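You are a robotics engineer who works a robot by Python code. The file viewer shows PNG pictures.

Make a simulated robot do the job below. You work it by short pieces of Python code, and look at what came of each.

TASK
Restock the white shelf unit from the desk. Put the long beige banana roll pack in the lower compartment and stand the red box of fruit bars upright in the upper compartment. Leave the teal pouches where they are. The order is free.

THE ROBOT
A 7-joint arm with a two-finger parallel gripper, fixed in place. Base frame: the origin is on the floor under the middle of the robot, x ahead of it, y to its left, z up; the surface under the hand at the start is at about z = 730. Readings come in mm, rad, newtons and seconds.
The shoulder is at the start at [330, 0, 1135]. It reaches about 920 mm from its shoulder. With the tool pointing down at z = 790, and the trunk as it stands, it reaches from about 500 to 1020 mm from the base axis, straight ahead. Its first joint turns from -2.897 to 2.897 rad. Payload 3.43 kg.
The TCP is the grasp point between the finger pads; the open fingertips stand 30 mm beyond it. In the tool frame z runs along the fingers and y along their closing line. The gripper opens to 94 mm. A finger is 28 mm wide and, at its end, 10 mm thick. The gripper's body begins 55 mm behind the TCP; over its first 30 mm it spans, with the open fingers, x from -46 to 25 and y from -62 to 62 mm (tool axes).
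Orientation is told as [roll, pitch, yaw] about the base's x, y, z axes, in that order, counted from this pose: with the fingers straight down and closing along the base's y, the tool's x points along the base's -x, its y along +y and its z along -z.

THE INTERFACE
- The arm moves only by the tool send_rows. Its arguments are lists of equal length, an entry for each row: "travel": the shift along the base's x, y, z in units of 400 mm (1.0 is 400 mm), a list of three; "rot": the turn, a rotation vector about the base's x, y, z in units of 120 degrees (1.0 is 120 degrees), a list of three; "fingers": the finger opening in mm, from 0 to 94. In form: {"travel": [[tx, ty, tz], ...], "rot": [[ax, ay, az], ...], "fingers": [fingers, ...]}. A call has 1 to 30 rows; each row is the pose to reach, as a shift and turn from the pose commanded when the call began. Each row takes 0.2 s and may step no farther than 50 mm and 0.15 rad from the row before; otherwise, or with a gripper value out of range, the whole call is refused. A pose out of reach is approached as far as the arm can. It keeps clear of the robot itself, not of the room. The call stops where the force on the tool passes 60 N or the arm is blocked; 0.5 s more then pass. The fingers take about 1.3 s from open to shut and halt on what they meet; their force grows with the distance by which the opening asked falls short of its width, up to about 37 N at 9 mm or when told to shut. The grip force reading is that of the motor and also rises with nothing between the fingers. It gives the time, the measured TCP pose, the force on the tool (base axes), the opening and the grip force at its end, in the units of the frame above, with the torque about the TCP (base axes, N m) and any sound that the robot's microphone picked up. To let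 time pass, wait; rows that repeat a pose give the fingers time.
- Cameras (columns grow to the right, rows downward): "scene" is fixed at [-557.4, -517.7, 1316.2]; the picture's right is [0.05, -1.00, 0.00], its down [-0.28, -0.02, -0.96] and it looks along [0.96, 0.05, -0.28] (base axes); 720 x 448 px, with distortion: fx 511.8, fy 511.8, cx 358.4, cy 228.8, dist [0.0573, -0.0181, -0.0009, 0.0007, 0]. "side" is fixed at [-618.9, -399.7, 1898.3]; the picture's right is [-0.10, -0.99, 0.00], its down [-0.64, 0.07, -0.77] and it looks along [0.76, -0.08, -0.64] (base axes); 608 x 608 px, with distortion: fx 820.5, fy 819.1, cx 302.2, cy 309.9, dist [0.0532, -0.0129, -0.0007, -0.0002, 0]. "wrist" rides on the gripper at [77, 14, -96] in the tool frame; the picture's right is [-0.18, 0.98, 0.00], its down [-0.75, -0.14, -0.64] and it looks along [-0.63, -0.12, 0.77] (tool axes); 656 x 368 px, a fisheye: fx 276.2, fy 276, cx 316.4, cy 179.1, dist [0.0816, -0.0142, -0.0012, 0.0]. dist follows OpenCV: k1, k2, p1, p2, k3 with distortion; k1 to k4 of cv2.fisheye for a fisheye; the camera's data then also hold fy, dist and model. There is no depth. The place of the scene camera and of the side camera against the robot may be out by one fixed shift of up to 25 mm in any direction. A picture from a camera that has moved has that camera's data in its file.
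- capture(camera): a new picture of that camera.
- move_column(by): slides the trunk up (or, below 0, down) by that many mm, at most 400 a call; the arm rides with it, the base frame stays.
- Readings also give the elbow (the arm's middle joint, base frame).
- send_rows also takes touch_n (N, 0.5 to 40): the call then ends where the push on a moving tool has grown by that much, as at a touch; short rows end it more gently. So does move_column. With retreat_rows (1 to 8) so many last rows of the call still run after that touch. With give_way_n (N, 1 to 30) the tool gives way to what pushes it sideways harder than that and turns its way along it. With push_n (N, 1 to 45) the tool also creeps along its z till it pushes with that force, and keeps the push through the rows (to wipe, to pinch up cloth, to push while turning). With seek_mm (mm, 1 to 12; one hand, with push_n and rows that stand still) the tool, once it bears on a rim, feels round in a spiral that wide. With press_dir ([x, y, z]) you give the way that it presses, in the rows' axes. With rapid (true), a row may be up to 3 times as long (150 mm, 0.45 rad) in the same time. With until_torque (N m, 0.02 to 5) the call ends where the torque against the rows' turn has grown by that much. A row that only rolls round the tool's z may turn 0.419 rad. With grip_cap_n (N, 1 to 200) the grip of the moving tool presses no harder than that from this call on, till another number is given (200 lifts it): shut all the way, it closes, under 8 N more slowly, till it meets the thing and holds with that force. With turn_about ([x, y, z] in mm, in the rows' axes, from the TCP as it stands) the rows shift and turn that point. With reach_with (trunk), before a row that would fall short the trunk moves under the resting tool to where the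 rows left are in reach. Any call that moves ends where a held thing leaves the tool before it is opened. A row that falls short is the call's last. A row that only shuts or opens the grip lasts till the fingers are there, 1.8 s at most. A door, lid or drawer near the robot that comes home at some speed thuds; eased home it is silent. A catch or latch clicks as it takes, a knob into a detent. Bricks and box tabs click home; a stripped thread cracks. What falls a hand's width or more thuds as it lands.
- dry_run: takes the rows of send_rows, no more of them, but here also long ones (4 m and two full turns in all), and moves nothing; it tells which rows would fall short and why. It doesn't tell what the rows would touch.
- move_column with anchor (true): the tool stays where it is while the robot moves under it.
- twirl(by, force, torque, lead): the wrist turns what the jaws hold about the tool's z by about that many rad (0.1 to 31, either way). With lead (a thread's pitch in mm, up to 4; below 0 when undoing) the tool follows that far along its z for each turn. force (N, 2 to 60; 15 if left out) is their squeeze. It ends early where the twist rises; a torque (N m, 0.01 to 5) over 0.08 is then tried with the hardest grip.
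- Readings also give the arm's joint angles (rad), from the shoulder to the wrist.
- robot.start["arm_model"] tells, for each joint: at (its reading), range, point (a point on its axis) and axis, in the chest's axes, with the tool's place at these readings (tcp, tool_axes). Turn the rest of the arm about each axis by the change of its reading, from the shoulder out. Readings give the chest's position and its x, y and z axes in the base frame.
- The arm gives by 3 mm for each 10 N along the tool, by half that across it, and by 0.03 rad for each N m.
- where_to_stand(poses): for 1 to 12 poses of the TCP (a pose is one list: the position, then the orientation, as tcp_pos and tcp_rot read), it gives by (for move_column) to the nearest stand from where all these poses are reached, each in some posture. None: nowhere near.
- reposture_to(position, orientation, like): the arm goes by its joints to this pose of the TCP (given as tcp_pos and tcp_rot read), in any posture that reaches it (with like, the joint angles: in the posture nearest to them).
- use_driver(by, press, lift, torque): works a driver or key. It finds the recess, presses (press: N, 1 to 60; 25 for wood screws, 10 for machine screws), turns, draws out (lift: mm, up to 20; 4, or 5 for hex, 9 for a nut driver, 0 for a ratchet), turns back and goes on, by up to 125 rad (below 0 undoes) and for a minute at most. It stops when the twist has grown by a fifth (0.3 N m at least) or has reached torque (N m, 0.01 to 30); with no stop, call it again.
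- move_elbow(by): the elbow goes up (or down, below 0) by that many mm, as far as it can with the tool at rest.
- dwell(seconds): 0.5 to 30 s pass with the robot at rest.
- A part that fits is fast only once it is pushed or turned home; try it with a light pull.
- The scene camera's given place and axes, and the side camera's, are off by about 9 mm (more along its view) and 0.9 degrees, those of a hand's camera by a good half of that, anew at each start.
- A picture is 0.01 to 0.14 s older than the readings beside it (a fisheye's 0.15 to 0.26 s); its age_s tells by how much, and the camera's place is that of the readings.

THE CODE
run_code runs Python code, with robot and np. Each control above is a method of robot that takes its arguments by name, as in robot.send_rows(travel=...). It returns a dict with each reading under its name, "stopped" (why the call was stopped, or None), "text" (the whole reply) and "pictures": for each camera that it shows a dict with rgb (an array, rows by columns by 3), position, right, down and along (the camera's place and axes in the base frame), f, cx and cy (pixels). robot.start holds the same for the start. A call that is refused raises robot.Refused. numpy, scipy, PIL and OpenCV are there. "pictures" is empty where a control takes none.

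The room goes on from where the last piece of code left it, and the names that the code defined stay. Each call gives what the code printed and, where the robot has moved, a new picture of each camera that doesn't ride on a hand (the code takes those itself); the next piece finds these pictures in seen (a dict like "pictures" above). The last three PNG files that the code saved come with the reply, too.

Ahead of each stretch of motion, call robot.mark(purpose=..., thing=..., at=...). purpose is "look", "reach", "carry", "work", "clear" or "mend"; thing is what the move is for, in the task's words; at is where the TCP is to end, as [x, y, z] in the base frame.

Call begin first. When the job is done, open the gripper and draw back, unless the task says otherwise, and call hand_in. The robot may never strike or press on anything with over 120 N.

Request:
begin()

```text
The code runs in /workdir/runs/start0.
t: 0.0
tcp_pos: [370.4, -401.4, 1295.4]
tcp_rot: [-0.001, 0.001, -0.002]
ft_force: [-0.2, 0.1, -1.1]
ft_torque: [-0.01, -0.01, 0.02]
width: 93.9
grip_force: 0.0
joint angles: [2.402, 2.087, -0.909, 1.772, 2.281, -2.011, -0.284]
elbow: [117.8, -234.7, 1341.9]
trunk travel left (down, up): [-330.0, 280.0]
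chest position: [331.2, -0.9, 1135.2]
chest axes: [[1.0, 0.0, -0.0001], [0.0, 1.0, 0.0001], [0.0001, -0.0001, 1.0]]
at 0 s; pictures: scene, side
```

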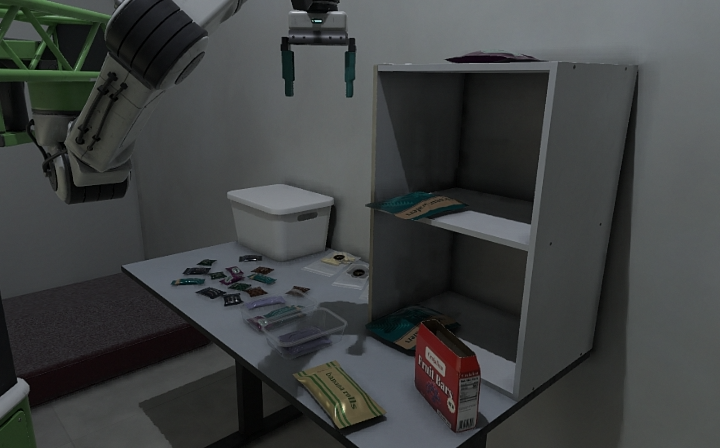

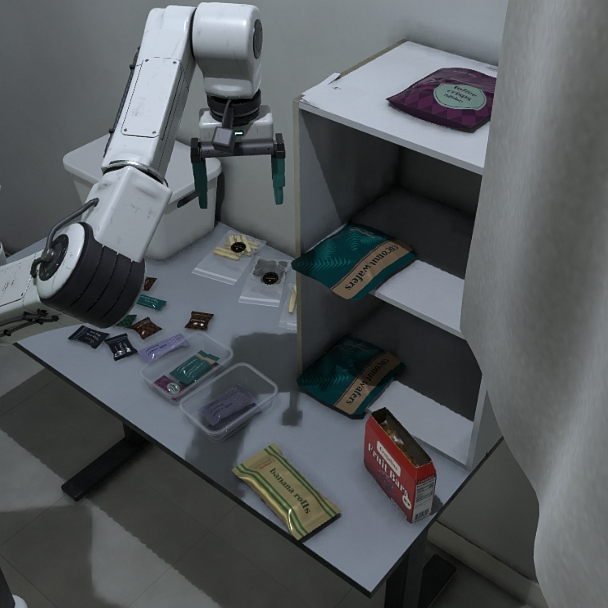

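```python
import cv2, os
from PIL import Image
print(robot.start.keys())
for k,v in robot.start.items():
    if k not in('pictures',): print(k, v)
P=robot.start['pictures']
for n,p in P.items():
    print(n,{k:v for k,v in p.items() if k!='rgb'})
w=robot.capture(camera='wrist')
print({k:v for k,v in w['pictures']['wrist'].items() if k!='rgb'})
def save(img,name,box=None,s=1,gain=1.0):
    a=img
    if box is not None: a=a[box[1]:box[3],box[0]:box[2]]
    a=np.clip(255*(a/255.)**(1/gain),0,255).astype(np.uint8)
    a=cv2.resize(a,None,fx=s,fy=s,interpolation=cv2.INTER_CUBIC)
    Image.fromarray(a).save(name)
save(P['scene']['rgb'],'scene.png',s=2,gain=1.4)
save(P['side']['rgb'],'side.png',s=2,gain=1.4)
save(w['pictures']['wrist']['rgb'],'wrist.png',s=2,gain=1.4)
```

```text
dict_keys(['stopped', 'text', 't', 'tcp_pos', 'tcp_rot', 'ft_force', 'ft_torque', 'width', 'grip_force', 'joint angles', 'elbow', 'trunk travel left (down, up)', 'chest position', 'chest axes', 'pictures', 'arm_model'])
stopped None
text t: 0.0
tcp_pos: [370.4, -401.4, 1295.4]
tcp_rot: [-0.001, 0.001, -0.002]
ft_force: [-0.2, 0.1, -1.1]
ft_torque: [-0.01, -0.01, 0.02]
width: 93.9
grip_force: 0.0
joint angles: [2.402, 2.087, -0.909, 1.772, 2.281, -2.011, -0.284]
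elbow: [117.8, -234.7, 1341.9]
trunk travel left (down, up): [-330.0, 280.0]
chest position: [331.2, -0.9, 1135.2]
chest axes: [[1.0, 0.0, -0.0001], [0.0, 1.0, 0.0001], [0.0001, -0.0001, 1.0]]
t 0.0
tcp_pos [370.4, -401.4, 1295.4]
tcp_rot [-0.001, 0.001, -0.002]
ft_force [-0.2, 0.1, -1.1]
ft_torque [-0.01, -0.01, 0.02]
width 93.9
grip_force 0.0
joint angles [2.402, 2.087, -0.909, 1.772, 2.281, -2.011, -0.284]
elbow [117.8, -234.7, 1341.9]
trunk travel left (down, up) [-330.0, 280.0]
chest position [331.2, -0.9, 1135.2]
chest axes [[1.0, 0.0, -0.0001], [0.0, 1.0, 0.0001], [0.0001, -0.0001, 1.0]]
arm_model {'at': [2.40157, 2.08724, -0.90897, 1.77116, 2.28149, -2.0101, -0.28431], 'range': [[-2.86234, 2.86234], [-1.15192, 2.16421], [-2.56563, 2.56563], [0.03491, 2.56563], [-2.86234, 2.86234], [-2.00713, 2.00713], [-3.00197, 3.00197]], 'point': [[-0.1, 0.1, 100.2], [-0.1, 0.1, 0.2], [-71.5, -65.2, 55.2], [-210.0, -231.6, 203.5], [-136.5, -282.7, 270.4], [39.8, -401.5, 365.6], [39.8, -401.5, 295.6]], 'axis': [[0.0001, -0.0001, -1.0], [-0.6743, 0.7385, -0.0001], [-0.6422, -0.5863, 0.4937], [-0.1268, 0.7165, 0.686], [0.8687, -0.2537, 0.4255], [-0.2803, -0.9599, -0.0001], [0.0003, 0.0, -1.0]], 'slides': [False, False, False, False, False, False, False], 'tcp': [39.8, -401.5, 160.6], 'tool_axes': [[-1.0, -0.0003, -0.0003], [-0.0003, 1.0, 0.0], [0.0003, 0.0, -1.0]]}
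scene {'position': array([-557.4, -517.7, 1316.2]), 'right': array([ 0.0543, -0.9985,  0.    ]), 'down': array([-0.2827, -0.0154, -0.9591]), 'along': array([ 0.9577,  0.0521, -0.2832]), 'f': 511.8, 'cx': 358.4, 'cy': 228.8, 'fy': 511.8, 'dist': array([ 0.0573, -0.0181, -0.0009,  0.0007,  0.    ]), 'model': 'radial', 'age_s': 0.039}
wrist {'position': array([ 294.9, -388.1, 1392.1]), 'right': array([1.84e-01, 9.83e-01, 2.00e-04]), 'down': array([ 0.7529, -0.1412,  0.6427]), 'along': array([ 0.6318, -0.1182, -0.7661]), 'f': 276.2, 'cx': 316.4, 'cy': 179.1, 'fy': 276.0, 'dist': array([ 0.0816, -0.0142, -0.0012,  0.    ]), 'model': 'fisheye', 'age_s': 0.202}
side {'position': array([-618.9, -399.7, 1898.3]), 'right': array([-0.1019, -0.9948,  0.    ]), 'down': array([-0.6394,  0.0655, -0.7661]), 'along': array([ 0.7621, -0.078 , -0.6427]), 'f': 820.5, 'cx': 302.2, 'cy': 309.9, 'fy': 819.1, 'dist': array([ 0.0532, -0.0129, -0.0007, -0.0002,  0.    ]), 'model': 'radial', 'age_s': 0.034}
{'position': array([ 294.9, -388.1, 1392.1]), 'right': array([1.84e-01, 9.83e-01, 2.00e-04]), 'down': array([ 0.7529, -0.1412,  0.6427]), 'along': array([ 0.6318, -0.1182, -0.7661]), 'f': 276.2, 'cx': 316.4, 'cy': 179.1, 'fy': 276.0, 'dist': array([ 0.0816, -0.0142, -0.0012,  0.    ]), 'model': 'fisheye', 'age_s': 0.202}
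at 0 s; pictures: scene.png, side.png, wrist.png
```

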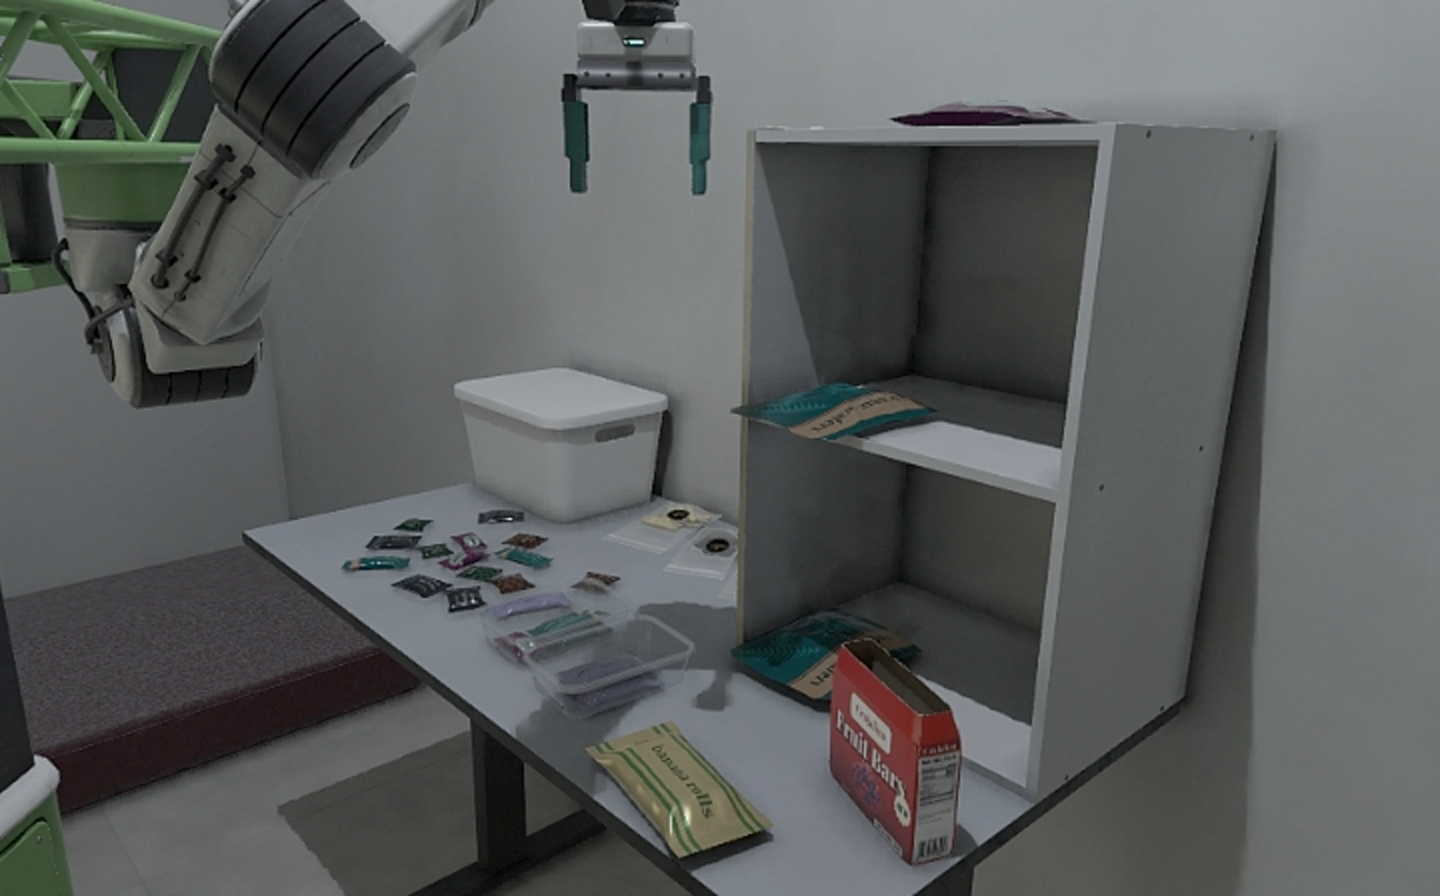

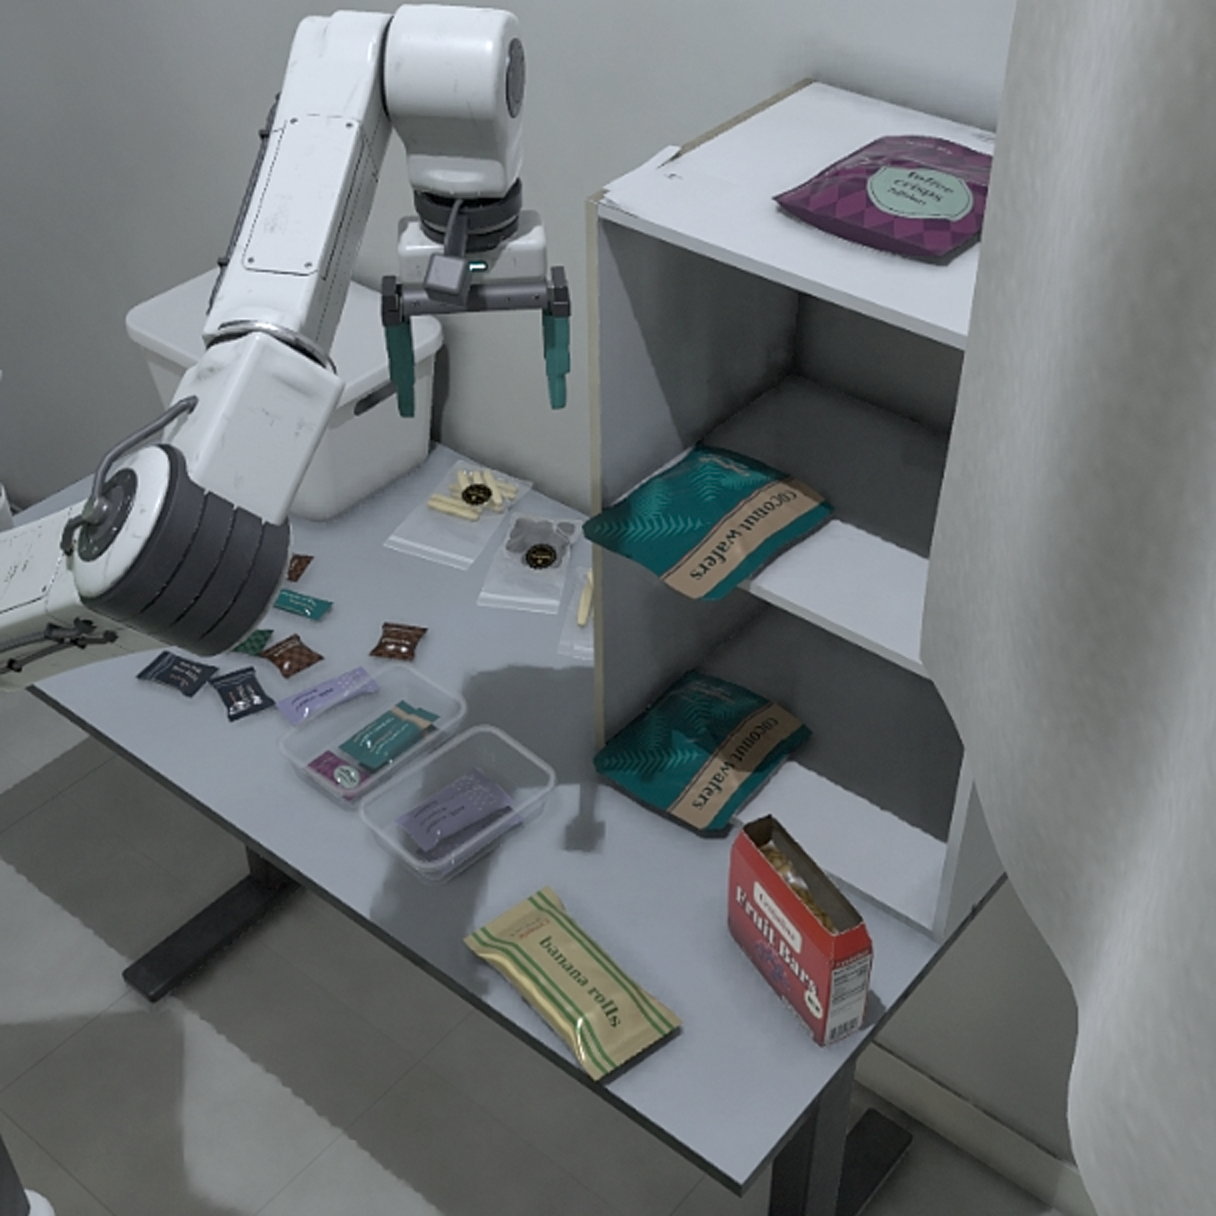

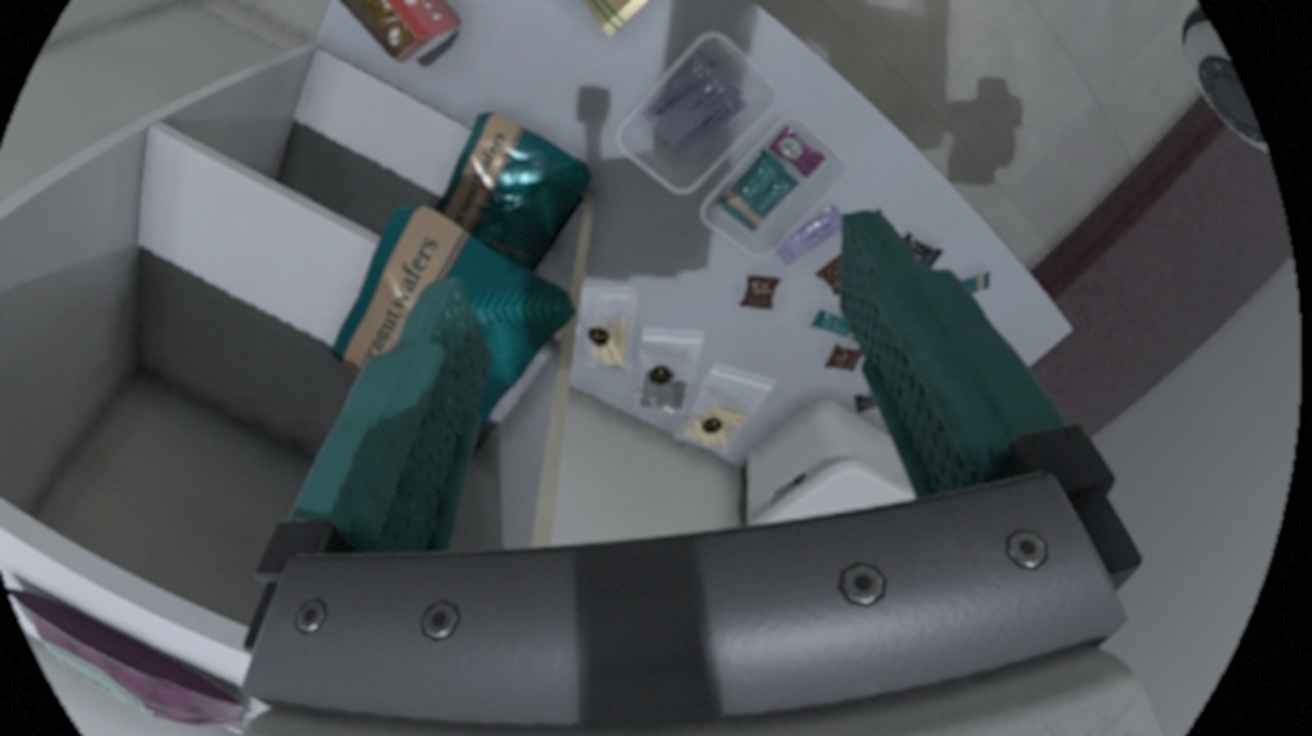

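```python
W0=w['pictures']['wrist']; S0=P['scene']; D0=P['side']
def K(p): return np.array([[p['f'],0,p['cx']],[0,p['fy'],p['cy']],[0,0,1.]])
def Rm(p): return np.stack([p['right'],p['down'],p['along']],1)
def ray(p,uv):
    a=np.array(uv,float).reshape(1,1,2)
    if p['model']=='fisheye': n=cv2.fisheye.undistortPoints(a,K(p),np.array(p['dist'],float)).ravel()
    else: n=cv2.undistortPoints(a,K(p),np.array(p['dist'],float)).ravel()
    d=Rm(p)@np.array([n[0],n[1],1]); return np.array(p['position'],float),d/np.linalg.norm(d)
def proj(p,X):
    X=np.atleast_2d(np.array(X,float)); c=(X-p['position'])@Rm(p)
    if p['model']=='fisheye':
        r=np.hypot(c[:,0],c[:,1]); th=np.arctan2(r,c[:,2]); k=p['dist']
        td=th*(1+k[0]*th**2+k[1]*th**4+k[2]*th**6+k[3]*th**8)
        return np.stack([p['cx']+p['f']*td*c[:,0]/np.maximum(r,1e-9),p['cy']+p['fy']*td*c[:,1]/np.maximum(r,1e-9)],1)
    return cv2.projectPoints(c,np.zeros(3),np.zeros(3),K(p),np.array(p['dist'],float))[0].reshape(-1,2)
def onz(p,uv,z):
    o,d=ray(p,uv); return o+d*(z-o[2])/d[2]
def tri(obs):
    A=np.zeros((3,3));b=np.zeros(3)
    for p,uv in obs:
        o,d=ray(p,uv);M=np.eye(3)-np.outer(d,d);A+=M;b+=M@o
    X=np.linalg.solve(A,b)
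    return X,[np.round(proj(p,X)[0]-uv,1) for p,uv in obs]
def crop(p,name,box,s=6,gain=1.5,step=10,pts=None,lines=None):
    img=p['rgb']; a=img[box[1]:box[3],box[0]:box[2]]
    a=np.clip(255*(a/255.)**(1/gain),0,255).astype(np.uint8)
    a=cv2.resize(a,None,fx=s,fy=s,interpolation=cv2.INTER_CUBIC)
    f=lambda u,v:(int(round((u-box[0]+.5)*s-.5)),int(round((v-box[1]+.5)*s-.5)))
    for u in range((box[0]+step-1)//step*step,box[2],step):
        x=f(u,0)[0]; cv2.line(a,(x,0),(x,8),(255,255,0),1); cv2.putText(a,str(u),(x-12,20),0,.38,(255,255,0),1)
        for v in range((box[1]+step-1)//step*step,box[3],step): cv2.circle(a,f(u,v),1,(255,255,0),-1)
    for v in range((box[1]+step-1)//step*step,box[3],step):
        y=f(0,v)[1]; cv2.line(a,(0,y),(8,y),(255,255,0),1); cv2.putText(a,str(v),(10,y+4),0,.38,(255,255,0),1)
    if pts is not None:
        for u,v in proj(p,pts): cv2.circle(a,f(u,v),4,(255,0,255),1)
    if lines is not None:
        for A,B in lines:
            q=proj(p,np.linspace(A,B,12))
            for i in range(11): cv2.line(a,f(*q[i]),f(*q[i+1]),(0,255,0),1)
    Image.fromarray(a).save(name)
crop(S0,'a.png',(280,290,540,448),s=5)
crop(D0,'b.png',(220,380,500,608),s=5)
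crop(W0,'c.png',(60,0,340,190),s=5)
```

```text
at 0 s; pictures: a.png, b.png, c.png
```

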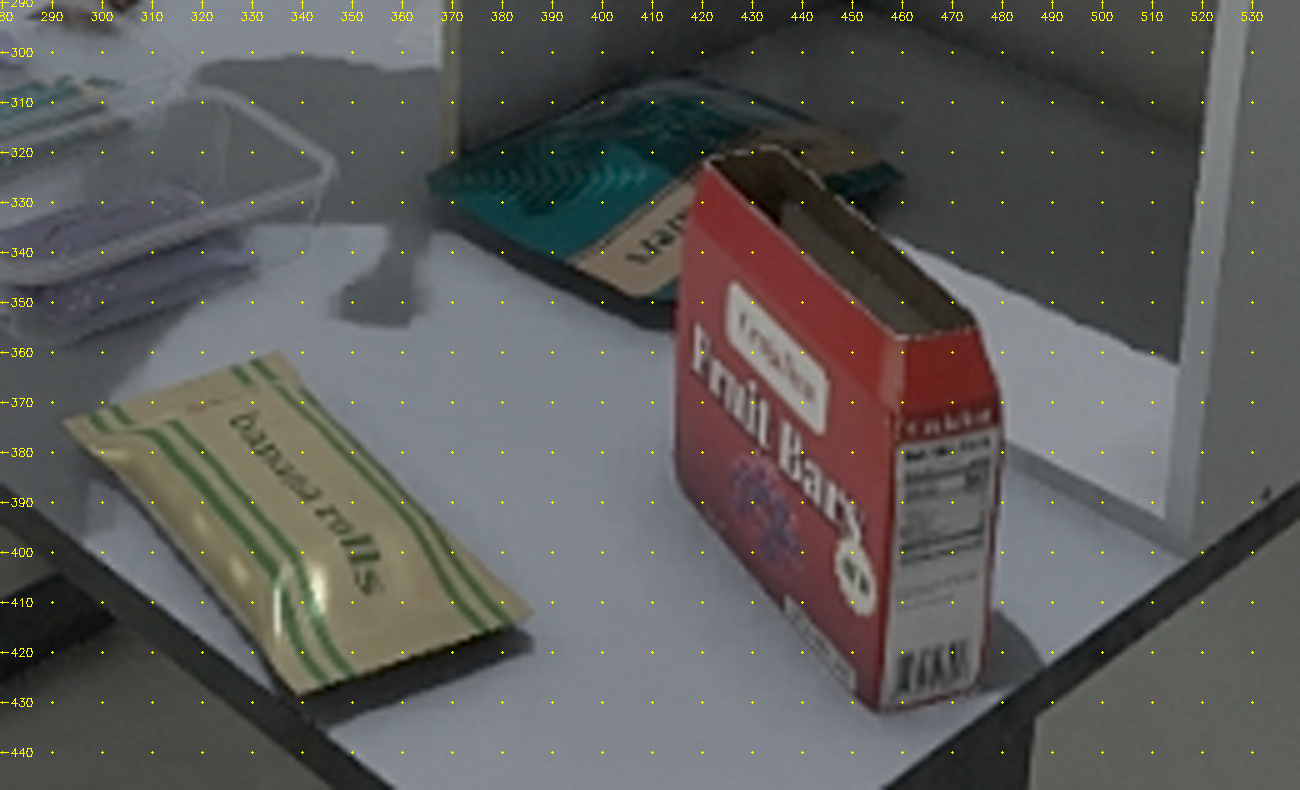

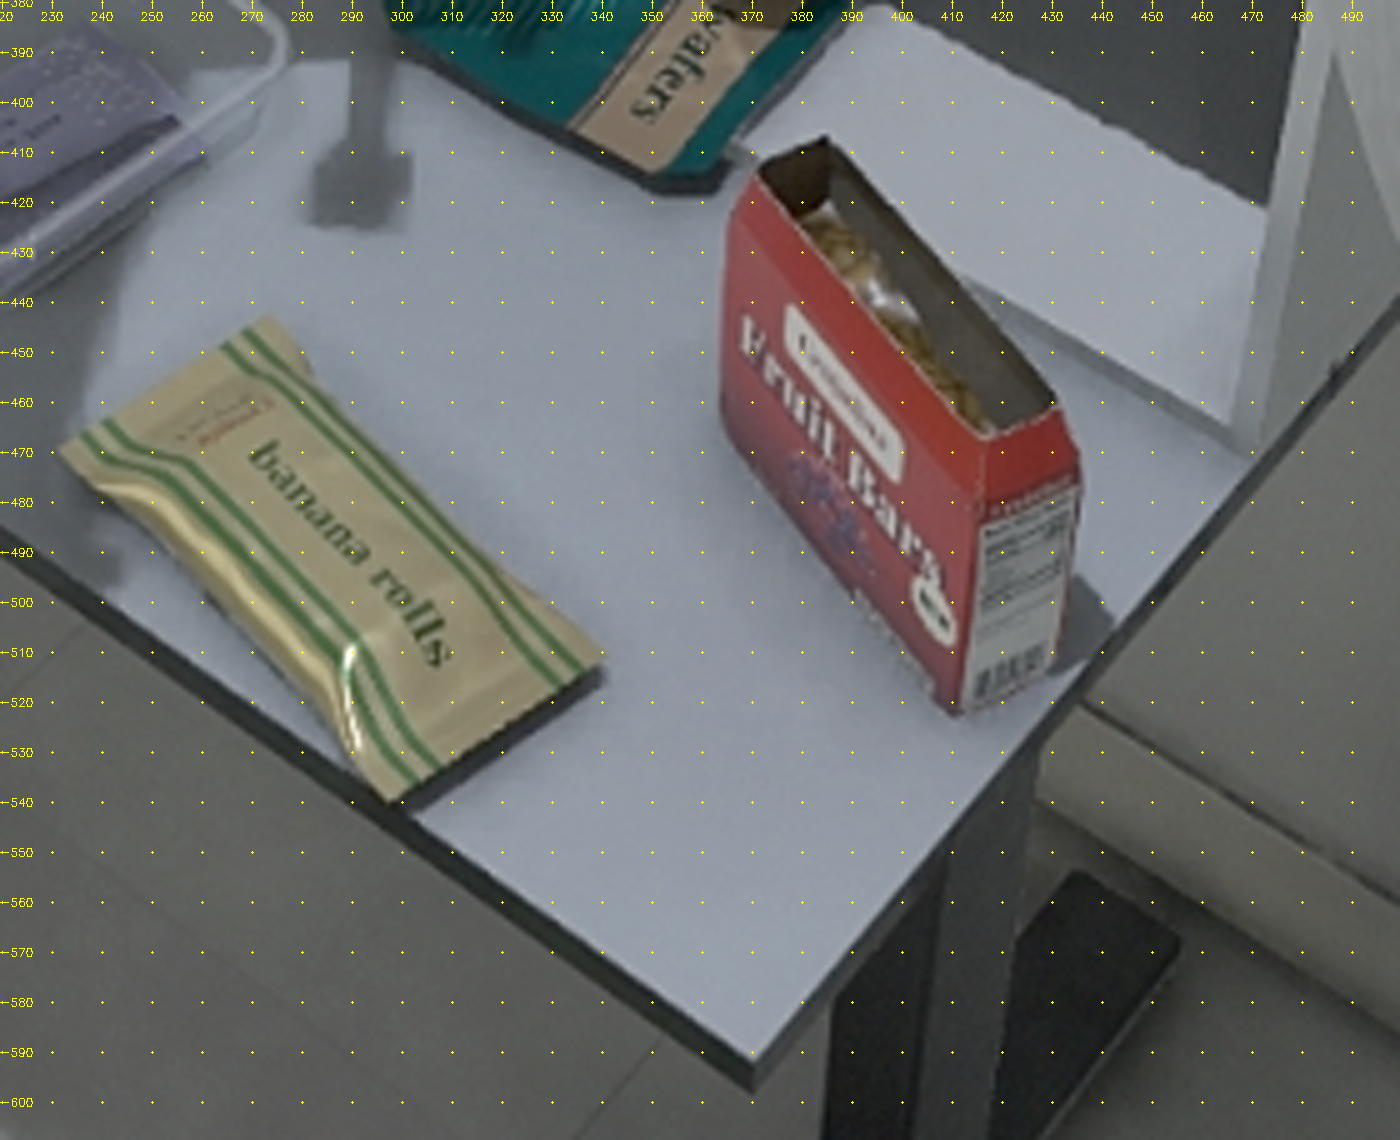

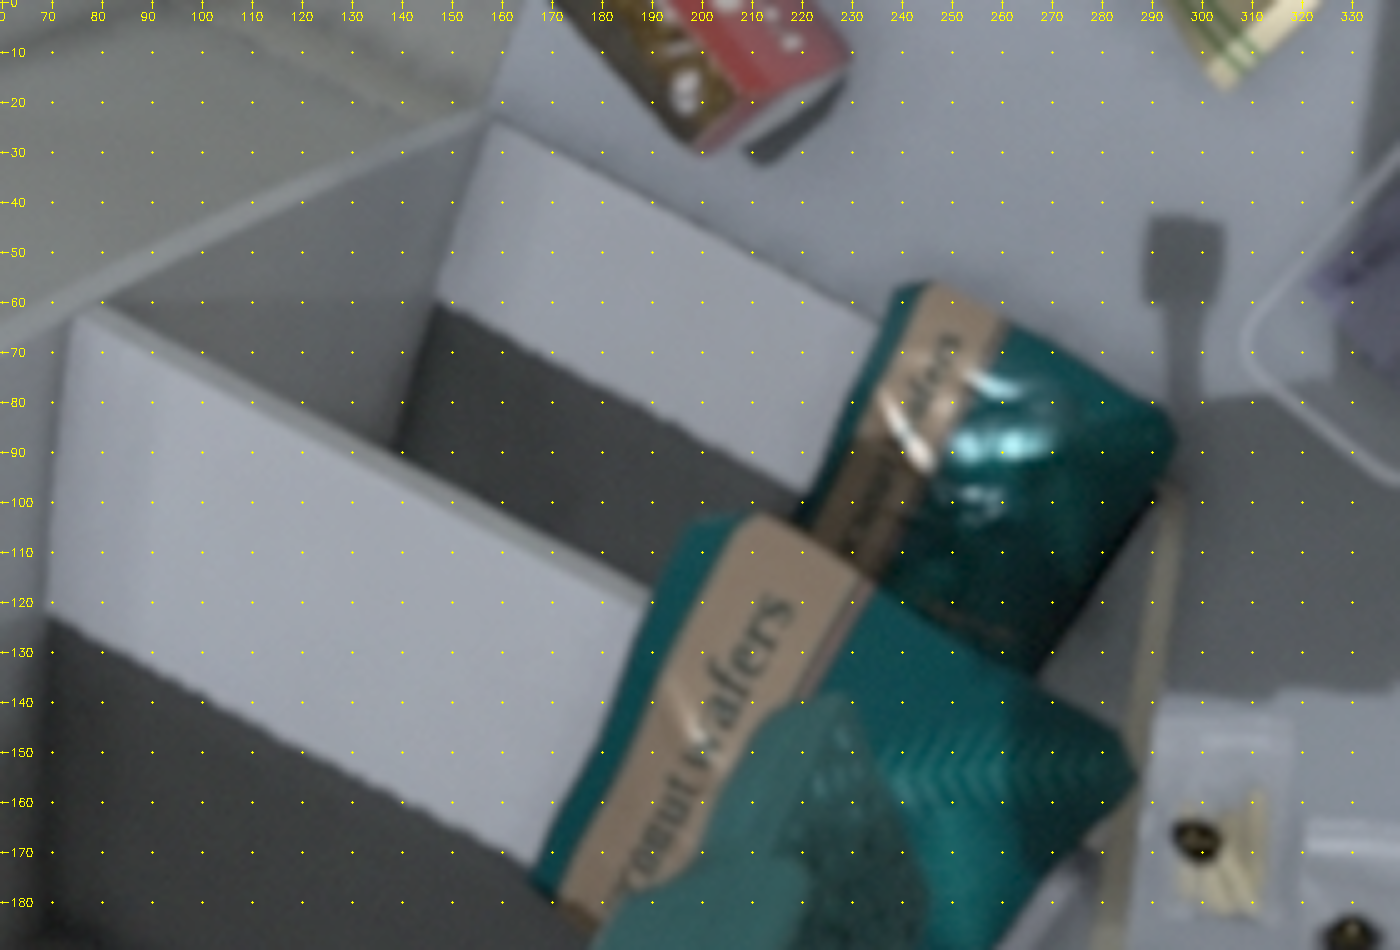

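```python
crop(S0,'a.png',(350,40,660,280),s=4)
crop(D0,'b.png',(270,20,510,360),s=4)
crop(W0,'c.png',(280,0,560,270),s=5)
```

```text
at 0 s; pictures: a.png, b.png, c.png
```

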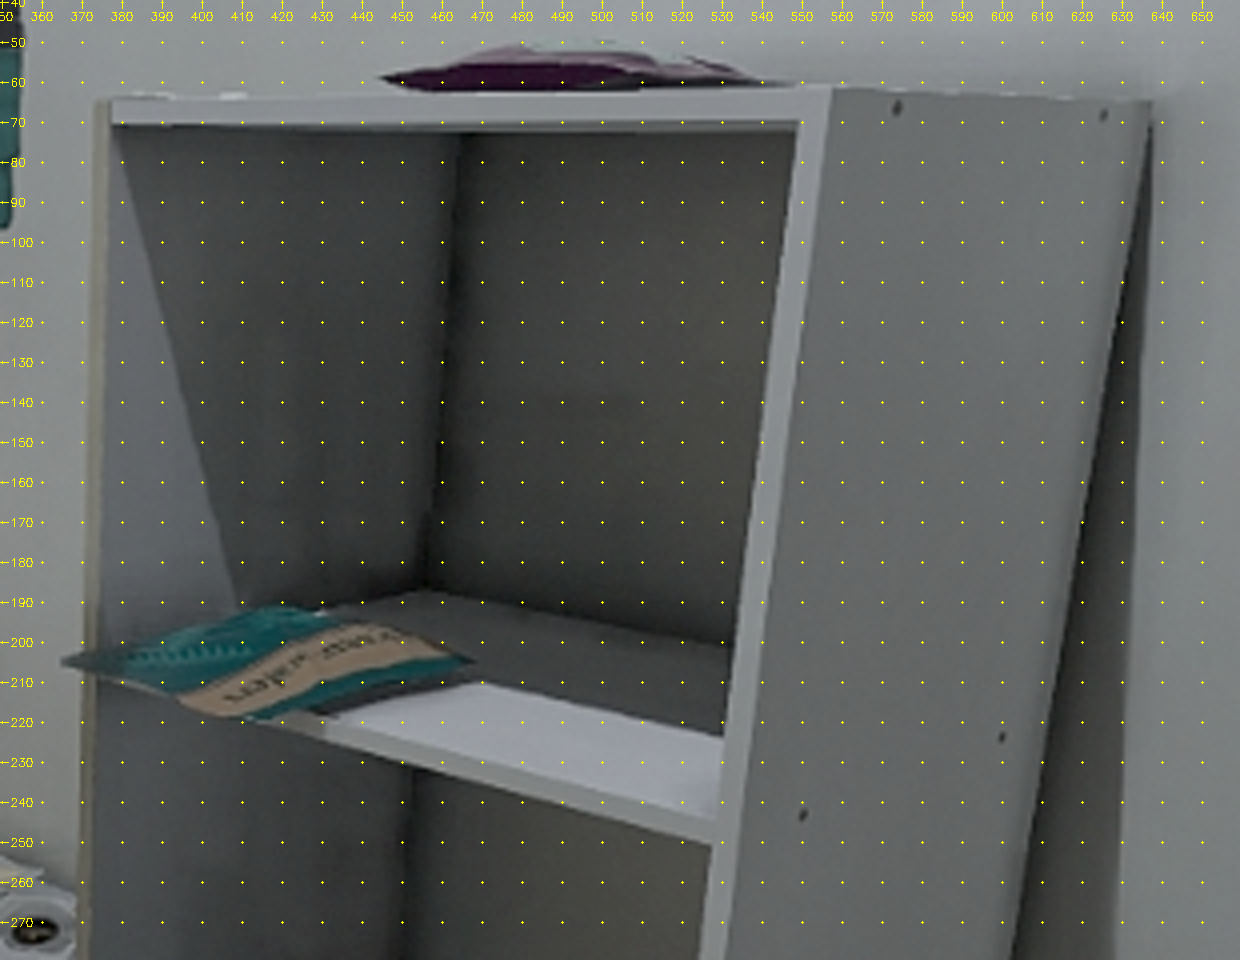

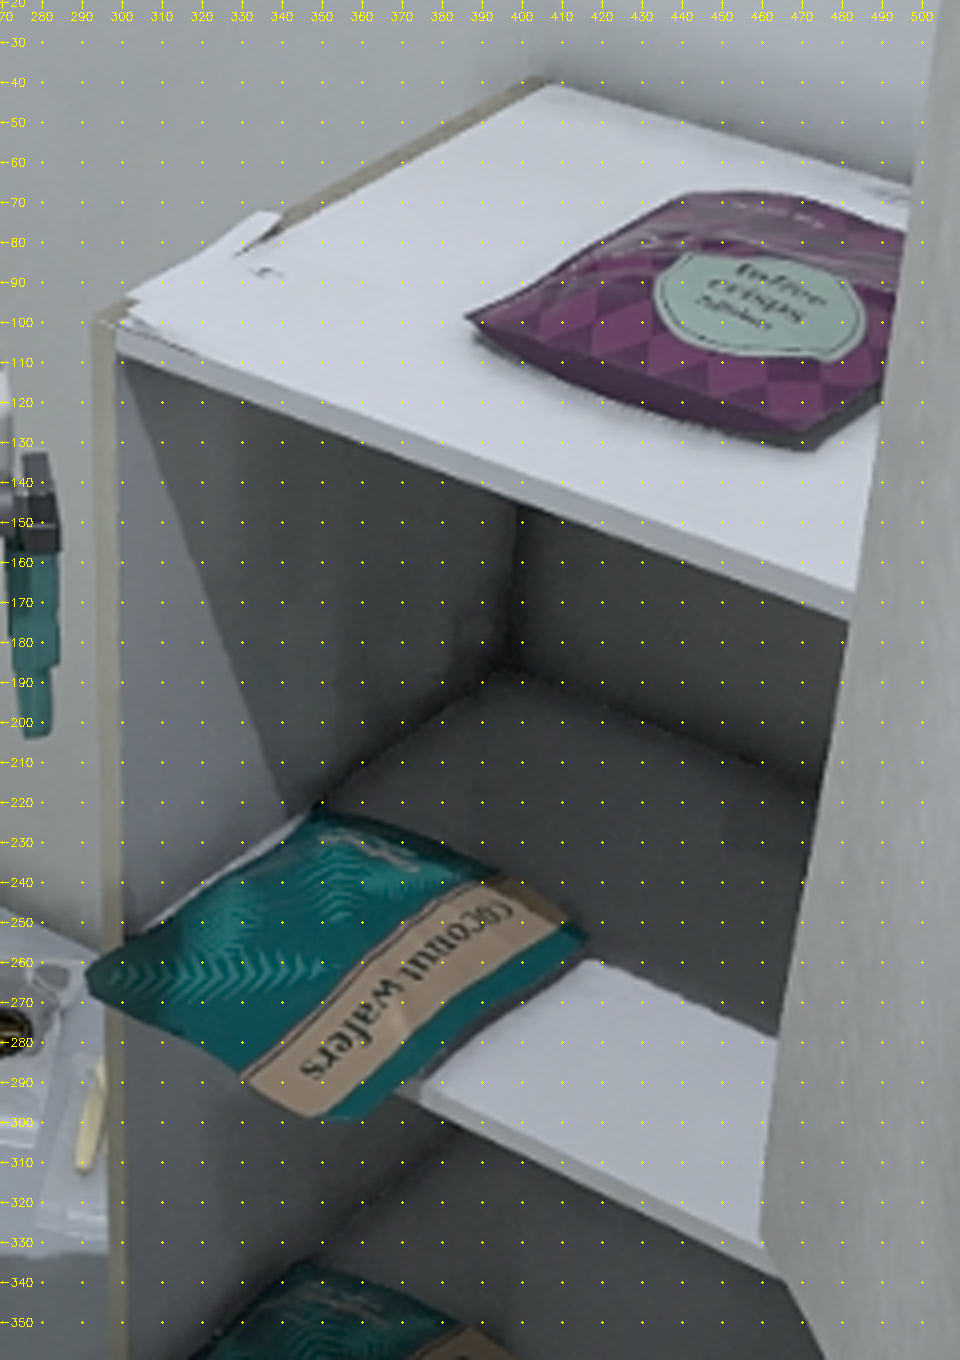

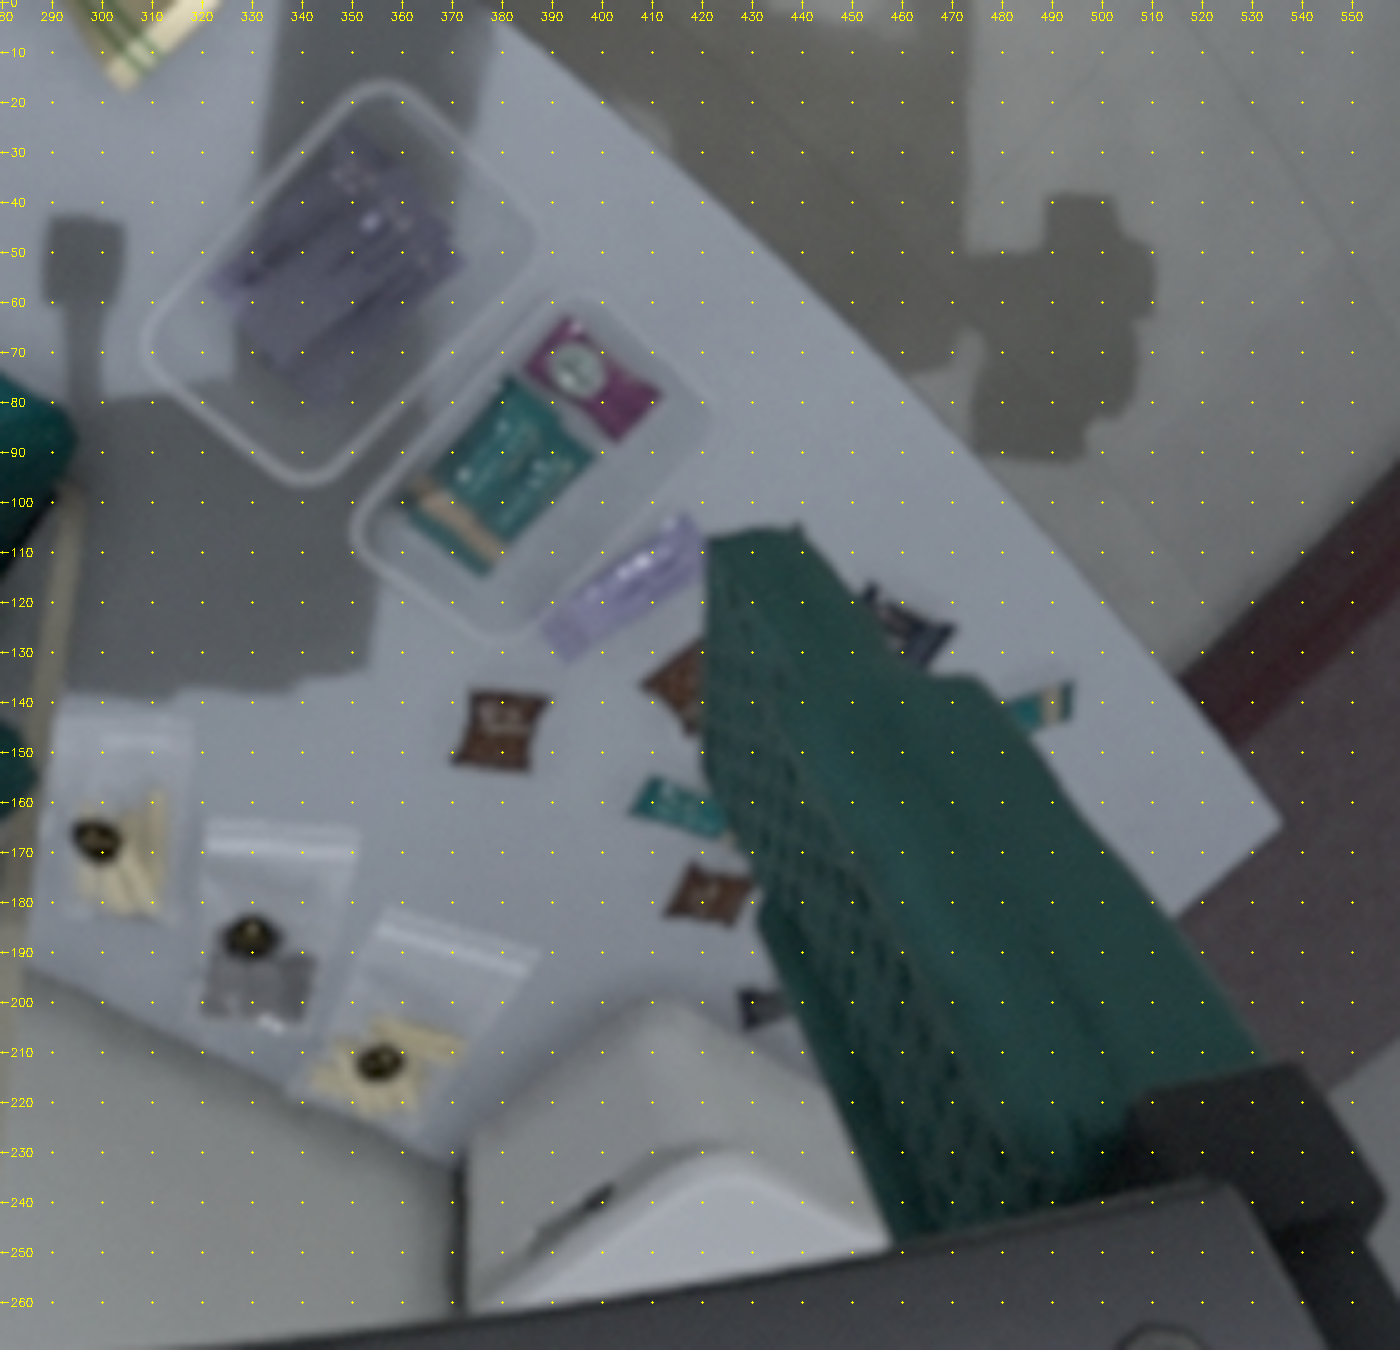

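```python
crop(S0,'a.png',(110,170,390,370),s=5)
crop(D0,'b.png',(40,200,320,450),s=5)
crop(S0,'c1.png',(260,0,380,110),s=6)
crop(D0,'c2.png',(175,110,295,220),s=6)
Image.fromarray(np.hstack([np.array(Image.open('c1.png')),np.array(Image.open('c2.png'))])).save('c.png')
os.remove('c1.png');os.remove('c2.png')
```

```text
at 0 s; pictures: a.png, b.png, c.png
```

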